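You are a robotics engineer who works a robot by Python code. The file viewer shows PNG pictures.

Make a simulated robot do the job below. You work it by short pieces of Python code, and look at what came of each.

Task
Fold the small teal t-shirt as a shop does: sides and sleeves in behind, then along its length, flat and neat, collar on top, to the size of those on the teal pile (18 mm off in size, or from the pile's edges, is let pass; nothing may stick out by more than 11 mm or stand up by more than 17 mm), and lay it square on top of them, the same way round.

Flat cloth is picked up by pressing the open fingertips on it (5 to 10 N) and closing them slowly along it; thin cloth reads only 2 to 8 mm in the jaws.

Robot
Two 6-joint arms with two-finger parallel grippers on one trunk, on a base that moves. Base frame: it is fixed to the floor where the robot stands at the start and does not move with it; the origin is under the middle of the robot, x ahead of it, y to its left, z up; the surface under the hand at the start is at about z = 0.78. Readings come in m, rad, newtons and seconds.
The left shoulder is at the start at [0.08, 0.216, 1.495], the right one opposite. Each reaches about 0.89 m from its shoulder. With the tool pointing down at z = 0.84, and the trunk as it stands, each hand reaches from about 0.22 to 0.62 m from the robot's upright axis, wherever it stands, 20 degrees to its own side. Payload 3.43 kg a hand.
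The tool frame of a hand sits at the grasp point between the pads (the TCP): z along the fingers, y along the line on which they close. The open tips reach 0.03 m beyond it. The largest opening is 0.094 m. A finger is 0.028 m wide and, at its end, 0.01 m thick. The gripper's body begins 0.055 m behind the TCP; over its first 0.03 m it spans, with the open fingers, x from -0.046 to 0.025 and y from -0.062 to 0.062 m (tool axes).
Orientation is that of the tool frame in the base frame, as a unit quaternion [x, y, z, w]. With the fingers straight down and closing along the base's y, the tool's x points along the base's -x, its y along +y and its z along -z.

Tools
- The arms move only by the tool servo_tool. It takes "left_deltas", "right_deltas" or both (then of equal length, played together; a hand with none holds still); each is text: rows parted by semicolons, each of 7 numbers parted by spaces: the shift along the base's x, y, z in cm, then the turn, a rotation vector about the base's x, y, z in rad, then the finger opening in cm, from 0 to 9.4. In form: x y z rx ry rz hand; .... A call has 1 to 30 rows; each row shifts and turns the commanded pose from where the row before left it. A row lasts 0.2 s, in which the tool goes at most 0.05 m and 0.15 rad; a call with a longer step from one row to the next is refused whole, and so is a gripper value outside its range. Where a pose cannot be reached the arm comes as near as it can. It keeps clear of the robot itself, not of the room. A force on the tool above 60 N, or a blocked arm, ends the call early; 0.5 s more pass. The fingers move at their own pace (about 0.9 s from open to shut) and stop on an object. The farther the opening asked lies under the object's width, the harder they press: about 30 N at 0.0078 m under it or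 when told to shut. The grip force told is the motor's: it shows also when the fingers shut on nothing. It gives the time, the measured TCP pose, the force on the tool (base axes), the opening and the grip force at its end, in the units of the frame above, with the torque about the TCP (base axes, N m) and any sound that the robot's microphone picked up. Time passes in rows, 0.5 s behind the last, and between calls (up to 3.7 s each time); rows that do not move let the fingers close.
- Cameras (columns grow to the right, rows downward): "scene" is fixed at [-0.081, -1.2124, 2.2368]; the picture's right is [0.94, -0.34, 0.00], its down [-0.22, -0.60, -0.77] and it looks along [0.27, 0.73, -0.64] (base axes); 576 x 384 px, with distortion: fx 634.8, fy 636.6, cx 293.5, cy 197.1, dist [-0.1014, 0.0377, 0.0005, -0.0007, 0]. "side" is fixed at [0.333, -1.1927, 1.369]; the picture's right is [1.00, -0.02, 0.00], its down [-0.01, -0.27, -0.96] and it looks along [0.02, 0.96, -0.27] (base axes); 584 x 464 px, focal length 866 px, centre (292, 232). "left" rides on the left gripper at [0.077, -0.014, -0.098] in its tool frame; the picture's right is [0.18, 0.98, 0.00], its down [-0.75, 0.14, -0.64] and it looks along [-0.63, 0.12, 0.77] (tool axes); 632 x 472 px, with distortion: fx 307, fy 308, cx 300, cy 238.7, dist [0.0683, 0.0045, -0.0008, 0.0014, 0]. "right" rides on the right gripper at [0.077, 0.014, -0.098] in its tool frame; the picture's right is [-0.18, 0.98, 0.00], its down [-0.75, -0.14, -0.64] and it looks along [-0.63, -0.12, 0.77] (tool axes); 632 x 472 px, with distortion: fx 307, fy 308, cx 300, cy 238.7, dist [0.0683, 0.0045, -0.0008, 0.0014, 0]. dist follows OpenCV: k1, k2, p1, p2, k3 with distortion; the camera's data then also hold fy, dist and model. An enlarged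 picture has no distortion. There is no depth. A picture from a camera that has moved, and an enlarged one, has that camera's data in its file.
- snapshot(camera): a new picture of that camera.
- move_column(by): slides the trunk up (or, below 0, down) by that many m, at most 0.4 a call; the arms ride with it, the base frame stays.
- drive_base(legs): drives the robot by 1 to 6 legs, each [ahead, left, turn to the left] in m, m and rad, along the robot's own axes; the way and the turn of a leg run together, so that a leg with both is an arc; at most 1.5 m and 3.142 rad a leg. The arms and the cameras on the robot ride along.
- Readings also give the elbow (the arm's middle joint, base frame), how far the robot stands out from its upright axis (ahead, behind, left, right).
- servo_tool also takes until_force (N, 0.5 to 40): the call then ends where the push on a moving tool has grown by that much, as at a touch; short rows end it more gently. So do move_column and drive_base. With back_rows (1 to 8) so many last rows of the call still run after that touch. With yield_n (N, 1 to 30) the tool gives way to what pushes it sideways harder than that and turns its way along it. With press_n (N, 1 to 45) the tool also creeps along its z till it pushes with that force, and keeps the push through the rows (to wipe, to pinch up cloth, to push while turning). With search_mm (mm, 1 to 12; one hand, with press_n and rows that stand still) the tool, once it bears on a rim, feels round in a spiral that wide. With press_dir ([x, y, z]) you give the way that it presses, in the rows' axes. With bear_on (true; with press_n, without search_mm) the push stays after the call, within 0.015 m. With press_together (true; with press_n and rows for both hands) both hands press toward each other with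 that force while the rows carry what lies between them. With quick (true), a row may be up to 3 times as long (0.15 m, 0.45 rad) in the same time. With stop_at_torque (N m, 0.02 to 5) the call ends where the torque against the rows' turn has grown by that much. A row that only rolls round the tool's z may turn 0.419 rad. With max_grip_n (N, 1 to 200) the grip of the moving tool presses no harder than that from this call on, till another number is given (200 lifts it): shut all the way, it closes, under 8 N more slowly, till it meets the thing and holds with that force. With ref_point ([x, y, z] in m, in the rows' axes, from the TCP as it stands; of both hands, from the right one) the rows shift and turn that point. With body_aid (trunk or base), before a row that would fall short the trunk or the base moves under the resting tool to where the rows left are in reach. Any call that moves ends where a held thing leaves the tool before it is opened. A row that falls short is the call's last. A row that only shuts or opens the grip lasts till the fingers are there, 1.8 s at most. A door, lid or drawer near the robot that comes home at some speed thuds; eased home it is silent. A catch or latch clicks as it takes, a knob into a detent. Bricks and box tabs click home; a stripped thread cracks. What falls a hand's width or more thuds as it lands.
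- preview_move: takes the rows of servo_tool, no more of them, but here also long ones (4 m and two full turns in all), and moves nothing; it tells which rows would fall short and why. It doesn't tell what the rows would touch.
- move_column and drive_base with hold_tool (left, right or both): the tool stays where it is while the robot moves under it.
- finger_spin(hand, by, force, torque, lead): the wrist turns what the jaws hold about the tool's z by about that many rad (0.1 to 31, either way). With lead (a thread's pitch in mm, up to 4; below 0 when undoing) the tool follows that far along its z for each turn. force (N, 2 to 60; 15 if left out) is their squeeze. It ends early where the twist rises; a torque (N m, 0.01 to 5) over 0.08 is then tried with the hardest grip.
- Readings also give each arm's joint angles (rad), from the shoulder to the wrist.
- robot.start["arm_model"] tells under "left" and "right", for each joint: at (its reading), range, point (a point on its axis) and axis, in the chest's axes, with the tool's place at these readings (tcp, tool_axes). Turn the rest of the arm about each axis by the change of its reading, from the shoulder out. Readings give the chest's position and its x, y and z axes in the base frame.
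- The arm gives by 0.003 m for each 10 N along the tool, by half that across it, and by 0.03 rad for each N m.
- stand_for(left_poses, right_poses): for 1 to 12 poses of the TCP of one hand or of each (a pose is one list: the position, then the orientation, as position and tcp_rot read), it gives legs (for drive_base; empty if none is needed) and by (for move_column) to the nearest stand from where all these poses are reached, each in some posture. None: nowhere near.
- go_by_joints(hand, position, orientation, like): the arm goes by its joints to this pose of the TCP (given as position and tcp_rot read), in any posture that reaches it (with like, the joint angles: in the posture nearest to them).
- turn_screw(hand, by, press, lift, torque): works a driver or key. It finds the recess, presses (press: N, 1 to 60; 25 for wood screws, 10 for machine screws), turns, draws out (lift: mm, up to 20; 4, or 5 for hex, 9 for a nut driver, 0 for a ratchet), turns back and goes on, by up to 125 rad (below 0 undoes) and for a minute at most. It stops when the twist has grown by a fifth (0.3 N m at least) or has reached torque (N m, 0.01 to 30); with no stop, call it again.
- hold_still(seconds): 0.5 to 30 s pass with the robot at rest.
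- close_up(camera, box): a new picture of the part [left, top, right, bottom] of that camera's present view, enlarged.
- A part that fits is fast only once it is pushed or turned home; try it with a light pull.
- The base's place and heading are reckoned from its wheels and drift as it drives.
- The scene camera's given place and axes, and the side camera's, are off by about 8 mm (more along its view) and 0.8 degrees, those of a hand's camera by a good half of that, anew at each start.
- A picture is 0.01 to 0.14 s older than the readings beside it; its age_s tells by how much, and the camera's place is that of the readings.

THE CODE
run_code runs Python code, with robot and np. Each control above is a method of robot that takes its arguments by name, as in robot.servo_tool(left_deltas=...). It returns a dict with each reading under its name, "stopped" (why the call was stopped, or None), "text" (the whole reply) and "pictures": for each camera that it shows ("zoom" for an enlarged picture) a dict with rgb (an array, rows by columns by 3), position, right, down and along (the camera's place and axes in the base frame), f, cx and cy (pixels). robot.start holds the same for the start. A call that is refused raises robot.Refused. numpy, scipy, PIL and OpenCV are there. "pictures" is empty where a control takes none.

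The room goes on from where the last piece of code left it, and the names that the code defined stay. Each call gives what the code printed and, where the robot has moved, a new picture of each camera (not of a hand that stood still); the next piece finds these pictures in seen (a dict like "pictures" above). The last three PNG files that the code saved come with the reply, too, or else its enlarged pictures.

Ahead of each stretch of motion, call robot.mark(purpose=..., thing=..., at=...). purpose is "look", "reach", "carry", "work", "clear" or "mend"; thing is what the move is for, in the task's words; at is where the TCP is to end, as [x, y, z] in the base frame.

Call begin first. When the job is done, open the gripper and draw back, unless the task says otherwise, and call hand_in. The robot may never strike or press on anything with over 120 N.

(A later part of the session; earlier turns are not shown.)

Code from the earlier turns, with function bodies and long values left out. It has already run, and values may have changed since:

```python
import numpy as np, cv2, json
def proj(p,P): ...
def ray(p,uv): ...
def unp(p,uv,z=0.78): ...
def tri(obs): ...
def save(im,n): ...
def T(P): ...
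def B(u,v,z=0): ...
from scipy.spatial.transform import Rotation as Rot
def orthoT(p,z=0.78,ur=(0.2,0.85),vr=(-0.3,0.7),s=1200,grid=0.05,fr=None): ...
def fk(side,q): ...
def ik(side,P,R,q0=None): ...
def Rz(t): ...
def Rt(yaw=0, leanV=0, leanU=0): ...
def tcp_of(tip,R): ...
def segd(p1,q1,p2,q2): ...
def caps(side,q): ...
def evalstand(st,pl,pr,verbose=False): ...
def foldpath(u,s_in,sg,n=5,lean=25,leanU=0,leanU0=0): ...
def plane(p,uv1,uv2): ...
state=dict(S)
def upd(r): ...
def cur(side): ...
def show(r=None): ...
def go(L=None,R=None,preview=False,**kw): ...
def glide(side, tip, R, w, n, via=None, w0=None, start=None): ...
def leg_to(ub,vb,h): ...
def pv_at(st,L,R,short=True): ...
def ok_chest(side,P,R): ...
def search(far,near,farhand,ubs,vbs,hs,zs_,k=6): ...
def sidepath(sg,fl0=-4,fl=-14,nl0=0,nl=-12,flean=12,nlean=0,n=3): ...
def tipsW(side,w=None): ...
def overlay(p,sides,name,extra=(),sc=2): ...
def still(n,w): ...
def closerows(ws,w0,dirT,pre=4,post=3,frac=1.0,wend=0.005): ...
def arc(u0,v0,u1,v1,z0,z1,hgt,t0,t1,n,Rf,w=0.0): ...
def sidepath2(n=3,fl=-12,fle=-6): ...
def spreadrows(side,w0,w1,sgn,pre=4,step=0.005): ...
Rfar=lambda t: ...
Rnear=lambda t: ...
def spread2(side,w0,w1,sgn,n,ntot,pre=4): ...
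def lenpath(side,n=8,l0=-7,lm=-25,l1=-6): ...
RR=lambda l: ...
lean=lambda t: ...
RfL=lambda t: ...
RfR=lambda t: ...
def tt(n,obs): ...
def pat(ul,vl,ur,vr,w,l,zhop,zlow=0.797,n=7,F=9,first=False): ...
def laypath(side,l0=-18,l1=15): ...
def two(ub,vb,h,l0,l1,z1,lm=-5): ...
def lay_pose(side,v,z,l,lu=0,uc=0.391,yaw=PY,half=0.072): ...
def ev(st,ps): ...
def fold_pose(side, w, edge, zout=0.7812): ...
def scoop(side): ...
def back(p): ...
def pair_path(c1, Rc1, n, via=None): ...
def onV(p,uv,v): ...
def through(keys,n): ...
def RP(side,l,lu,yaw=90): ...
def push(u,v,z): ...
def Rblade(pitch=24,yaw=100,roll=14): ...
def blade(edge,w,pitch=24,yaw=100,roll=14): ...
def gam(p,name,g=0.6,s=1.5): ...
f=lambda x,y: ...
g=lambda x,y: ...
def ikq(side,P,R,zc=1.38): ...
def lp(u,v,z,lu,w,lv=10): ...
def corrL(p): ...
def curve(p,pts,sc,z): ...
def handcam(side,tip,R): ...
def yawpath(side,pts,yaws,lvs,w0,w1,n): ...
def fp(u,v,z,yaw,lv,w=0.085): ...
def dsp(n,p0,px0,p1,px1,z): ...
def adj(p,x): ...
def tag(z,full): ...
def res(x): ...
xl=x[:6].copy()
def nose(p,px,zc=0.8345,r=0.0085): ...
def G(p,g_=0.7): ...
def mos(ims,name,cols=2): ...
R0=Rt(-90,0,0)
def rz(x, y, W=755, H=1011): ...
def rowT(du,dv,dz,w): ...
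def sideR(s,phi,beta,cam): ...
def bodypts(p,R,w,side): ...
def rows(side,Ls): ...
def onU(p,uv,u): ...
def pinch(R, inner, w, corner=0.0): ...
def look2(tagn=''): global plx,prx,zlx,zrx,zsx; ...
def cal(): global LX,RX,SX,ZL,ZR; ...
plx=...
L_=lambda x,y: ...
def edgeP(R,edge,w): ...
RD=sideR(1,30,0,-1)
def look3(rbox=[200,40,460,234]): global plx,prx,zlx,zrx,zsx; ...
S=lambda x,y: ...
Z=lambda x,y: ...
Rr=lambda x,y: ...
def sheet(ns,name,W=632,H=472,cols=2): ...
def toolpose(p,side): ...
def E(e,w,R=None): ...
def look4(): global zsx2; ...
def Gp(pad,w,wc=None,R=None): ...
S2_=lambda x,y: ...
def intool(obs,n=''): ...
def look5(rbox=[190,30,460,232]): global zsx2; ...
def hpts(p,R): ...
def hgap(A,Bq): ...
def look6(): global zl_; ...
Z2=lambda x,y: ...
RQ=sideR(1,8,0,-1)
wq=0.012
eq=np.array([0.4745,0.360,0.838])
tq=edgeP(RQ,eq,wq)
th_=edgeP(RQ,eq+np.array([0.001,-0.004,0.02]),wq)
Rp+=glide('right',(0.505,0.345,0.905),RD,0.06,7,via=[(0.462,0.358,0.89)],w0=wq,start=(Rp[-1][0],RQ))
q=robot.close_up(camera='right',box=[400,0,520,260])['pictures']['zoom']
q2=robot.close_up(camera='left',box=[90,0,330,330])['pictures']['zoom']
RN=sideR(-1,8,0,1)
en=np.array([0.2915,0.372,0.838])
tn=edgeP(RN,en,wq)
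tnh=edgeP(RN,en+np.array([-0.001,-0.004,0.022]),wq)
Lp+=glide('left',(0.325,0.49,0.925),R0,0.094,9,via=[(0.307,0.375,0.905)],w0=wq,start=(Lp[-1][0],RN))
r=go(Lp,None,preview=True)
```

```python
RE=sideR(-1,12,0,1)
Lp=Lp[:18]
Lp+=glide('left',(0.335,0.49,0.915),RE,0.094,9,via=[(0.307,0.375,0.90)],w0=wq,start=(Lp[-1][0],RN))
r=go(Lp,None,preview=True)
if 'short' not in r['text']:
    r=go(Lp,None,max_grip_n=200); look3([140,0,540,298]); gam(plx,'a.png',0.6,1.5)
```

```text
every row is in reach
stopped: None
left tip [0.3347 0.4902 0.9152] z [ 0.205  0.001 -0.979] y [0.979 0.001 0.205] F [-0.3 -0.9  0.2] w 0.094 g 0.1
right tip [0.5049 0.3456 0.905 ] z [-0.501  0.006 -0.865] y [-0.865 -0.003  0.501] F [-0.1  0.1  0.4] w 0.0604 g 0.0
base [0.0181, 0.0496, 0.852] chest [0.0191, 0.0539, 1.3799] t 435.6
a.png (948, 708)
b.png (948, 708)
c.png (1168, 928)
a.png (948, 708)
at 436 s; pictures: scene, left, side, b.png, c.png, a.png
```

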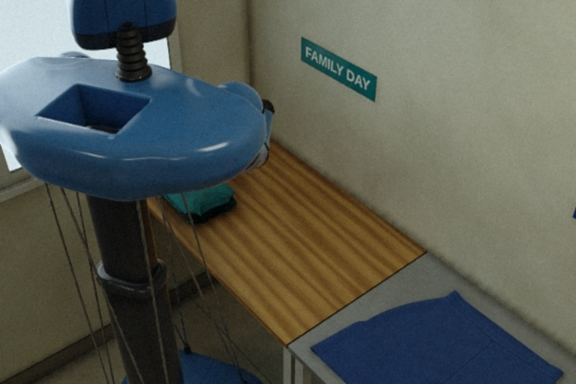

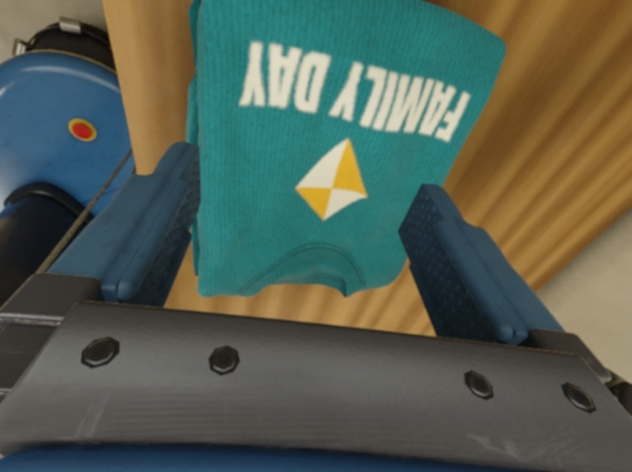

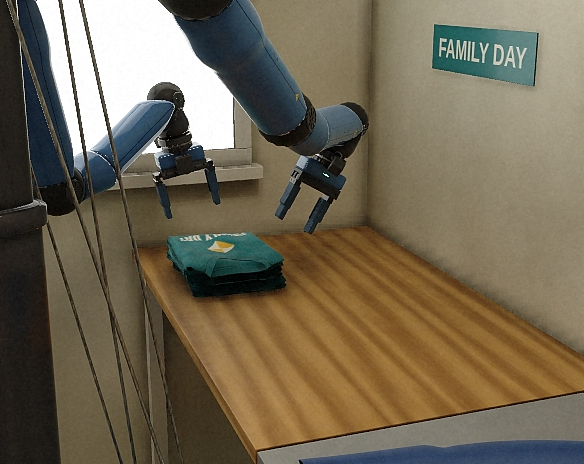

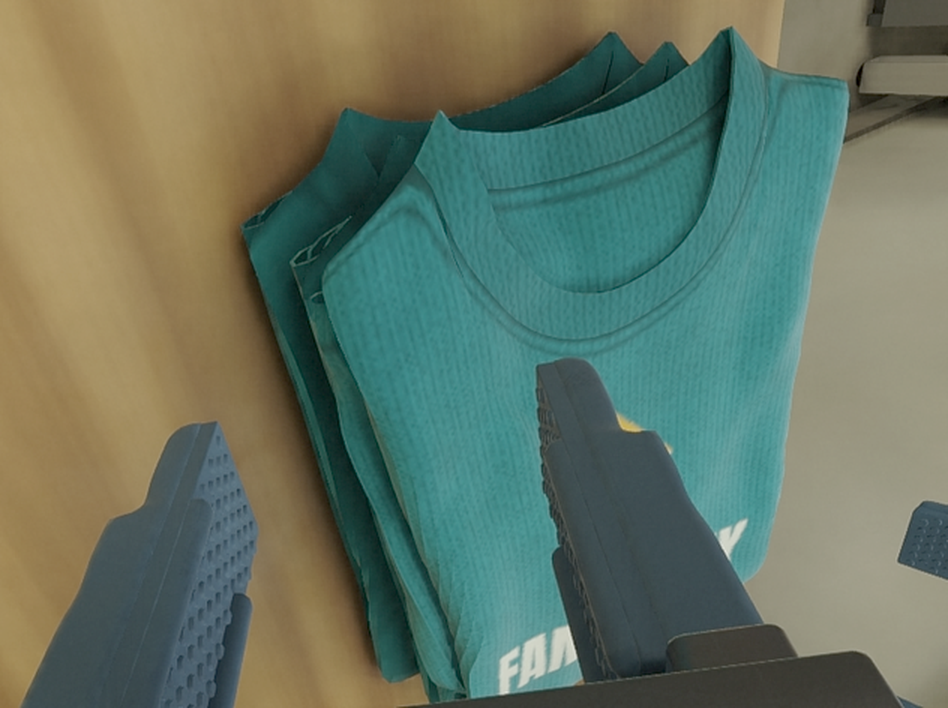

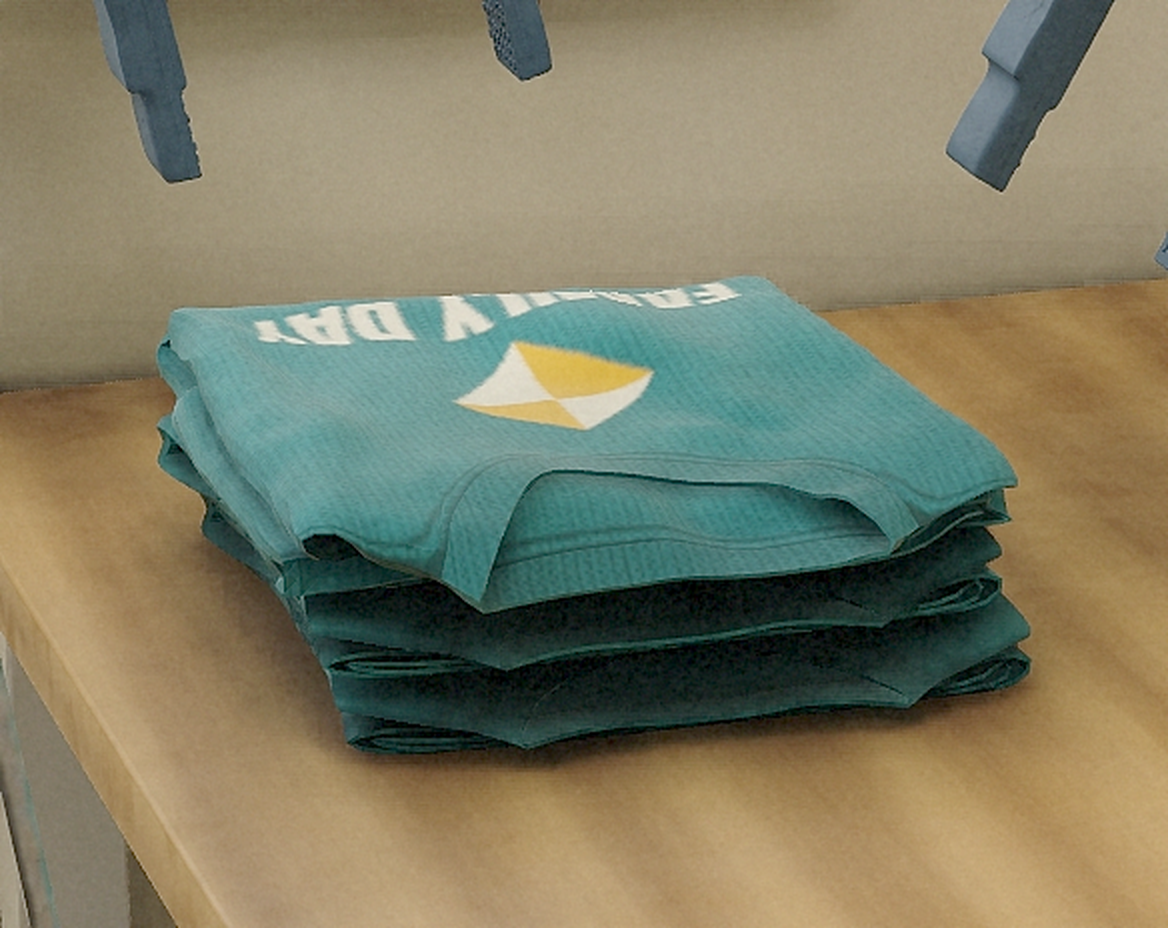

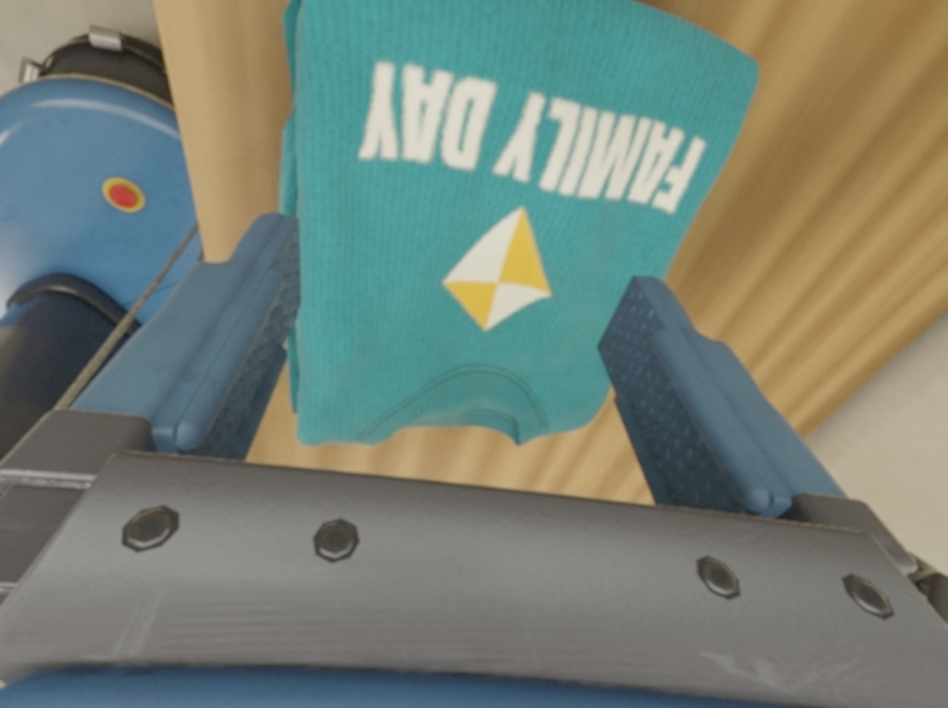

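```python
q=robot.close_up(camera='left',box=[150,0,270,310])['pictures']['zoom']; gam(q,'a.png',0.6,2); Q=adj(tag(q,plx),xl)
print('left cam at',T(LX['position']).round(3))
print('near outline')
for uv in [(287,8),(289,60),(293,110),(283,140),(279,200),(287,360),(292,410),(298,440)]:
    print(uv,[T(unp(LX,f(*uv),z)).round(4) for z in (0.829,0.842)])
tt('near hem',[S(283,592),(LX,f(292,410))])
tt('near sh',[S(301,545),Rr(847,82)])
tt('near tip',[S(484,613),Rr(730,28)])
print('near silhouette from right on U planes')
for uv in [(847,85),(843,150),(826,220),(813,275),(803,330),(792,400),(780,480),(768,540),(755,572)]:
    print(uv,[onU(ZR,f(*uv),u).round(4) for u in (0.287,0.295)])
q2=robot.close_up(camera='side',box=[158,228,228,284])['pictures']['zoom']; gam(q2,'b.png',0.6,1.5)
zsc=robot.close_up(camera='scene',box=[150,165,246,235])['pictures']['zoom']; gam(zsc,'c.png',0.6,1.5)
```

```text
a.png (1264, 944)
left cam at [0.295 0.561 1.03 ]
near outline
(287, 8) [array([0.2867, 0.538 , 0.829 ]), array([0.2873, 0.5395, 0.842 ])]
(289, 60) [array([0.2864, 0.524 , 0.829 ]), array([0.287 , 0.5264, 0.842 ])]
(293, 110) [array([0.2869, 0.5086, 0.829 ]), array([0.2874, 0.512 , 0.842 ])]
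(283, 140) [array([0.2827, 0.4977, 0.829 ]), array([0.2835, 0.5018, 0.842 ])]
(279, 200) [array([0.2797, 0.4739, 0.829 ]), array([0.2806, 0.4795, 0.842 ])]
(287, 360) [array([0.2786, 0.3849, 0.829 ]), array([0.2797, 0.3963, 0.842 ])]
(292, 410) [array([0.2798, 0.3453, 0.829 ]), array([0.2808, 0.3592, 0.842 ])]
(298, 440) [array([0.2825, 0.3173, 0.829 ]), array([0.2833, 0.3331, 0.842 ])]
near hem [0.2799 0.3439 0.8277] [0.0002 0.0002]
near sh [0.2832 0.3325 0.8437] [0.0006 0.0006]
near tip [0.3257 0.3078 0.8286] [0.0005 0.0005]
near silhouette from right on U planes
(847, 85) [array([0.287 , 0.3323, 0.8457]), array([0.295 , 0.3302, 0.8511])]
(843, 150) [array([0.287 , 0.3518, 0.8484]), array([0.295 , 0.3492, 0.8537])]
(826, 220) [array([0.287 , 0.3754, 0.8468]), array([0.295 , 0.3721, 0.852 ])]
(813, 275) [array([0.287 , 0.3961, 0.8454]), array([0.295 , 0.3922, 0.8507])]
(803, 330) [array([0.287 , 0.4187, 0.8452]), array([0.295 , 0.4141, 0.8506])]
(792, 400) [array([0.287 , 0.4506, 0.8458]), array([0.295 , 0.4451, 0.8511])]
(780, 480) [array([0.287 , 0.4925, 0.8468]), array([0.295 , 0.4857, 0.852 ])]
(768, 540) [array([0.287 , 0.5294, 0.846 ]), array([0.295 , 0.5216, 0.8513])]
(755, 572) [array([0.287 , 0.5537, 0.8419]), array([0.295 , 0.5452, 0.8473])]
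b.png (876, 696)
c.png (864, 576)
at 436 s; pictures: a.png, b.png, c.png
```

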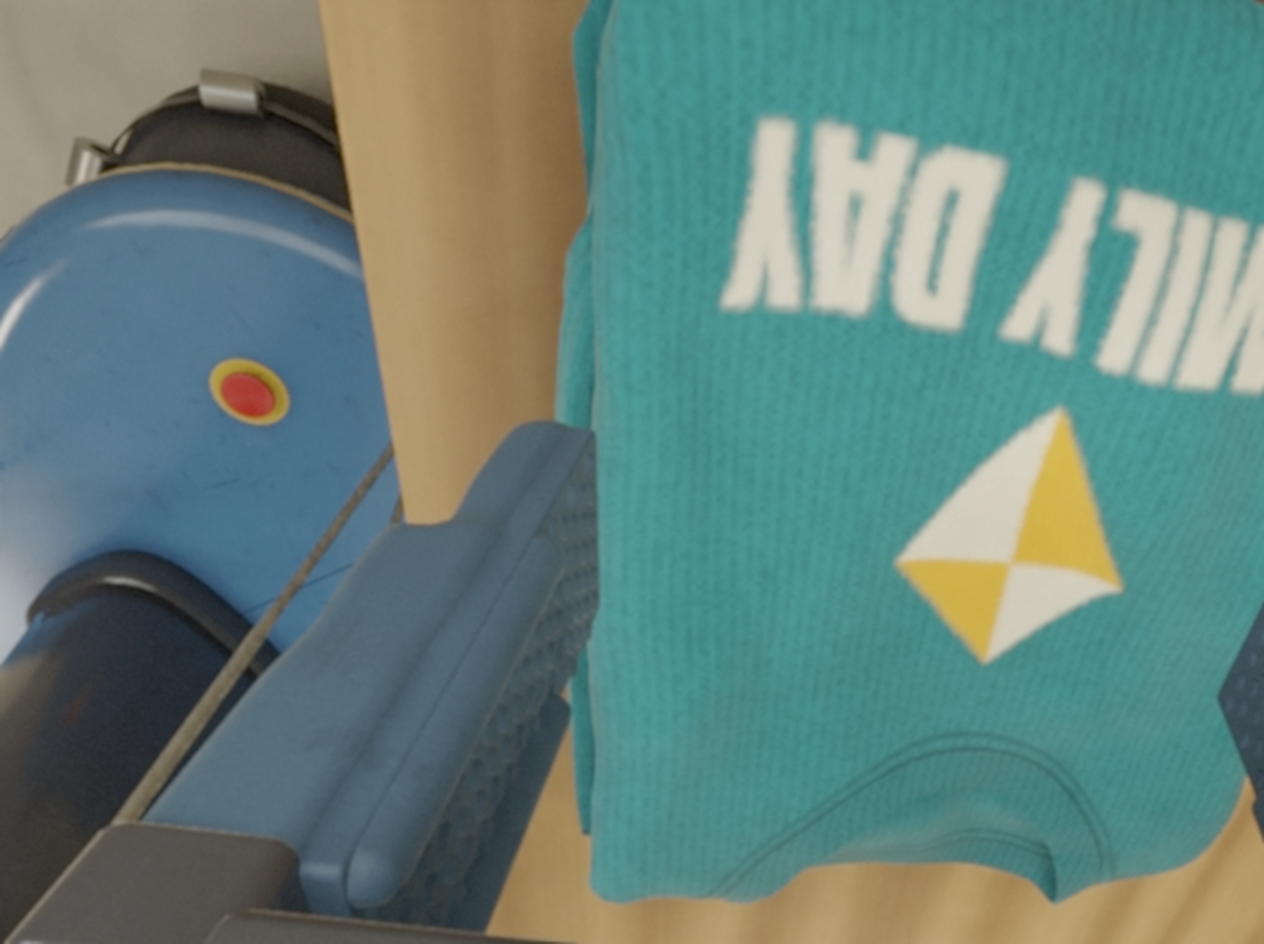

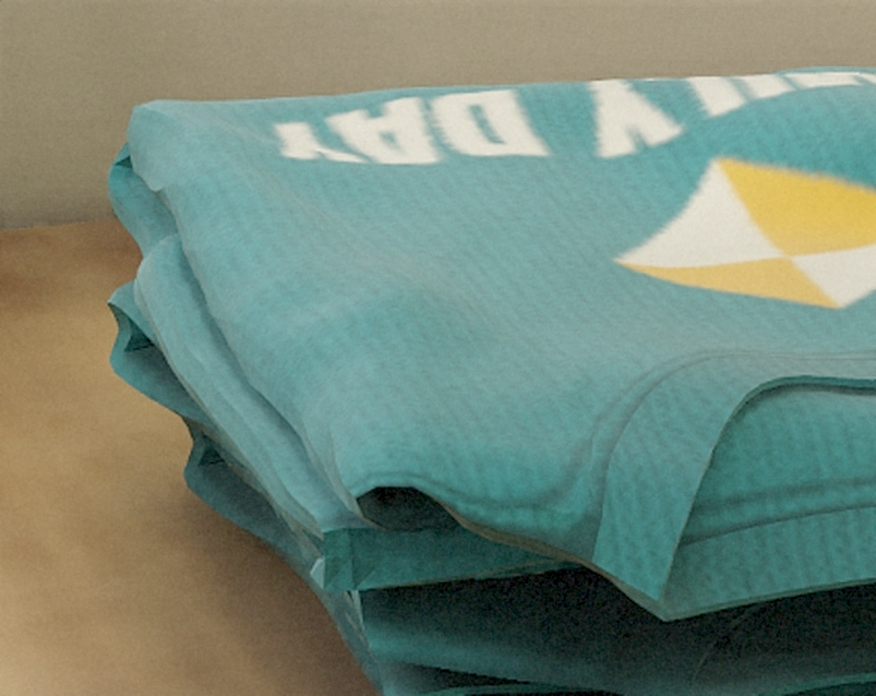

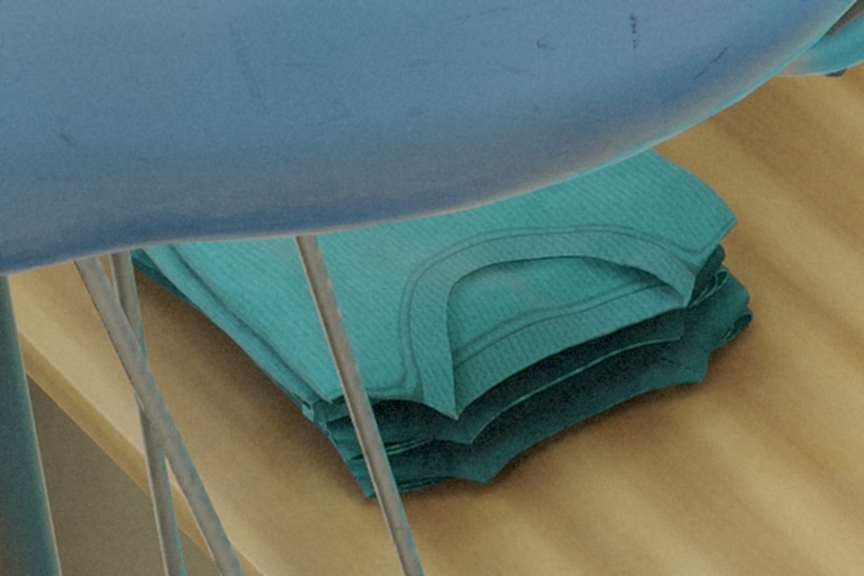

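```python
RFr=sideR(1,8,22,-1); RFl=sideR(-1,30,0,1)
tR=(0.485,0.21,0.985); tL=(0.325,0.49,0.995)
robot.mark(purpose='clear',thing='teal t-shirt',at=list(B(*tcp_of(tR,RFr))))
Rp=glide('right',tR,RFr,0.094,9,via=[(0.505,0.31,0.96)],w0=0.07)
Lp=glide('left',tL,RFl,0.094,9,w0=0.094)
r=go(Lp,Rp,preview=True)
print(ikq('right',Rp[-1][0],RFr),ikq('left',Lp[-1][0],RFl))
if 'short' not in r['text']:
    r=go(Lp,Rp)
    zsx=robot.close_up(camera='side',box=[145,205,305,310])['pictures']['zoom']; gam(zsx,'c.png',0.65,2)
    print(state['left_elbow'],state['right_elbow'])
```

```text
right hand would fall short: row 4, 5, 6, 7, 8, 9 (row 4: joint 5 at its end (1 is at the shoulder); short by 0.023 m and 0.07 rad; the last pose is in reach with the trunk moved by 0.05 m; with body_aid the robot looks for a place from which the rows are in reach)
(array([-0.11,  0.16,  0.  ,  2.07,  0.45, -2.01, -0.67]), 0.0116) (array([ 0.27,  0.01,  0.  ,  2.28,  0.39, -1.88, -2.18]), 0.0)
at 436 s; pictures: scene, side
```

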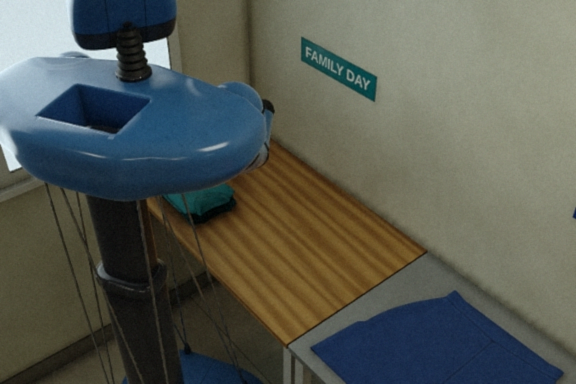

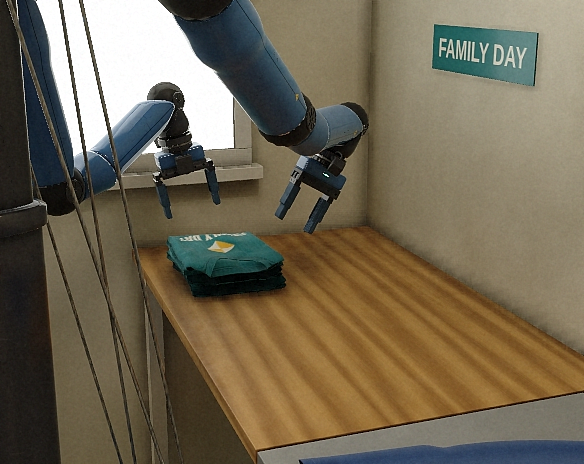

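```python
RFr=sideR(1,-8,28,-1); tR=(0.52,0.25,0.98)
robot.mark(purpose='clear',thing='teal t-shirt',at=list(B(*tcp_of(tR,RFr))))
Rp=glide('right',tR,RFr,0.094,10,via=[(0.52,0.31,0.945)],w0=0.07)
Lp=glide('left',tL,RFl,0.094,10,w0=0.094)
r=go(Lp,Rp,preview=True)
print(ikq('right',Rp[-1][0],RFr),ikq('left',Lp[-1][0],RFl))
if 'short' not in r['text']:
    r=go(Lp,Rp)
    zsx=robot.close_up(camera='side',box=[145,205,305,310])['pictures']['zoom']; gam(zsx,'c.png',0.65,2)
    print(state['left_elbow'],state['right_elbow'])
```

```text
every row is in reach
(array([-0.19,  0.15,  0.  ,  2.06,  0.28, -1.77, -0.77]), 0.0) (array([ 0.27,  0.01,  0.  ,  2.28,  0.39, -1.88, -2.18]), 0.0)
stopped: None
left tip [0.3246 0.4896 0.9947] z [ 0.502  0.002 -0.865] y [ 0.865 -0.002  0.502] F [0.4 0.8 0.5] w 0.094 g 0.0
right tip [0.5199 0.2496 0.98  ] z [ 0.124  0.469 -0.874] y [-0.99   0.003 -0.139] F [ 0.7 -2.4  0.2] w 0.094 g 0.1
base [0.0181, 0.0496, 0.852] chest [0.019, 0.0536, 1.3799] t 438.1
c.png (1168, 928)
[-0.074, 0.291, 1.018] [0.279, 0.049, 1.027]
at 438 s; pictures: scene, right, left, side, c.png
```

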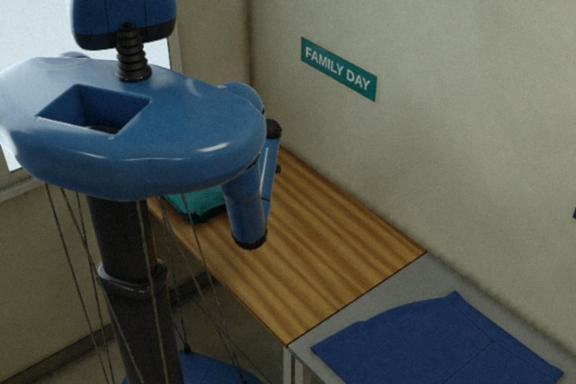

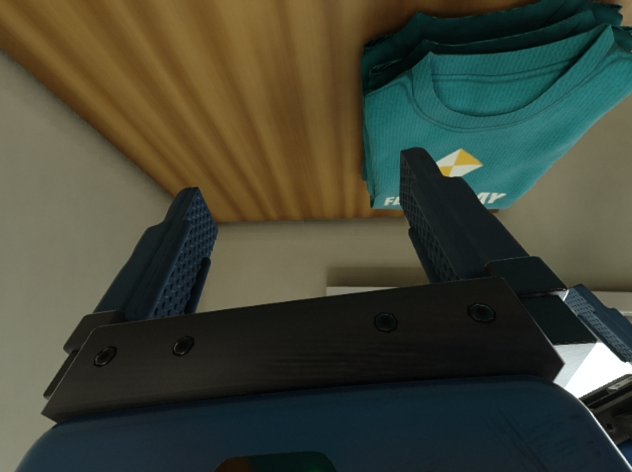

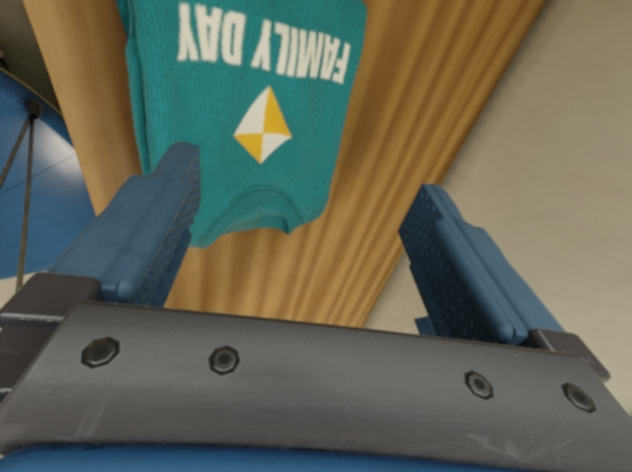

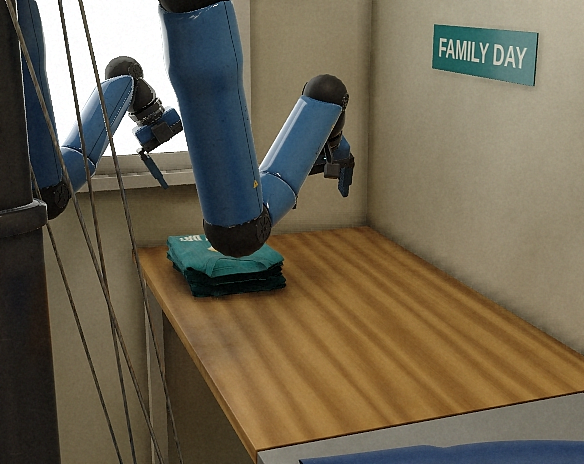

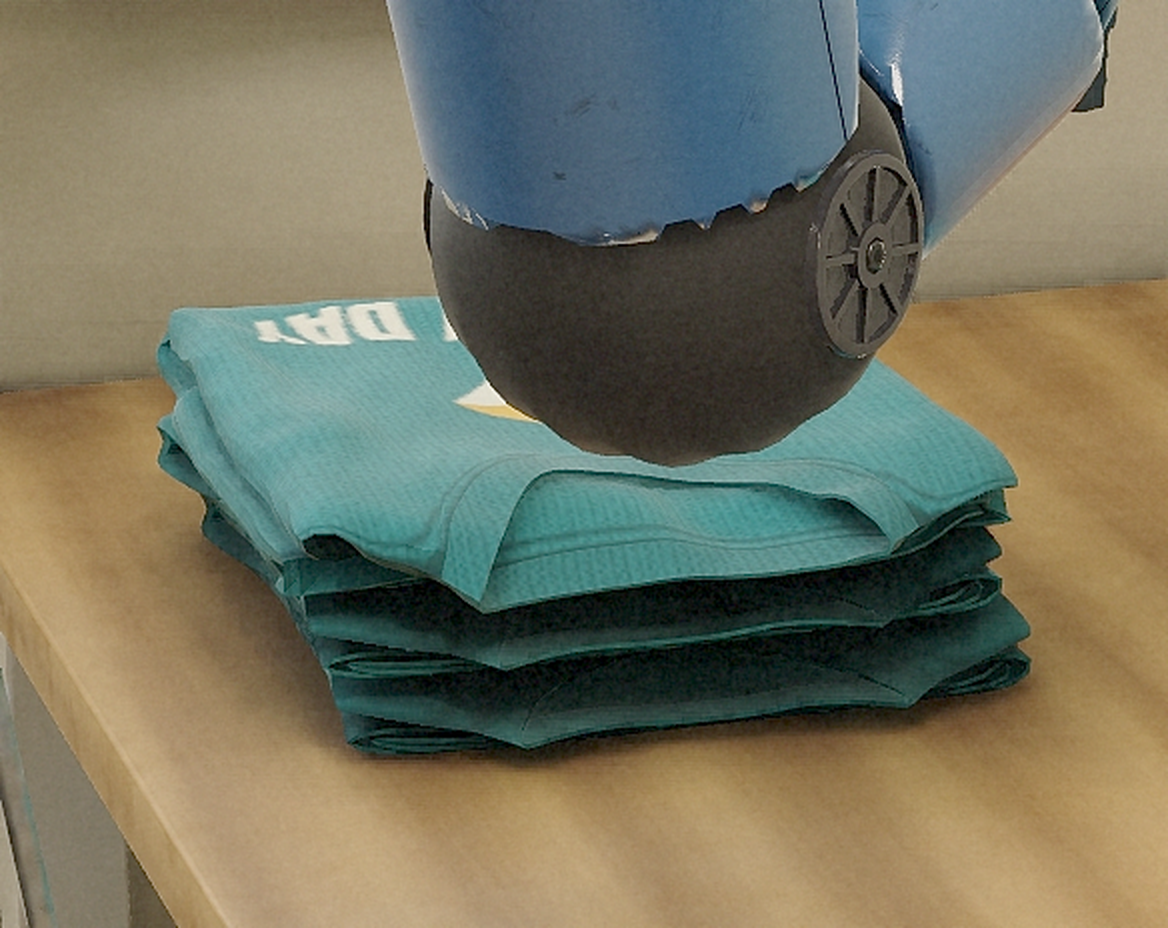

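Request:
hand_in()

```text
Handed in.
```

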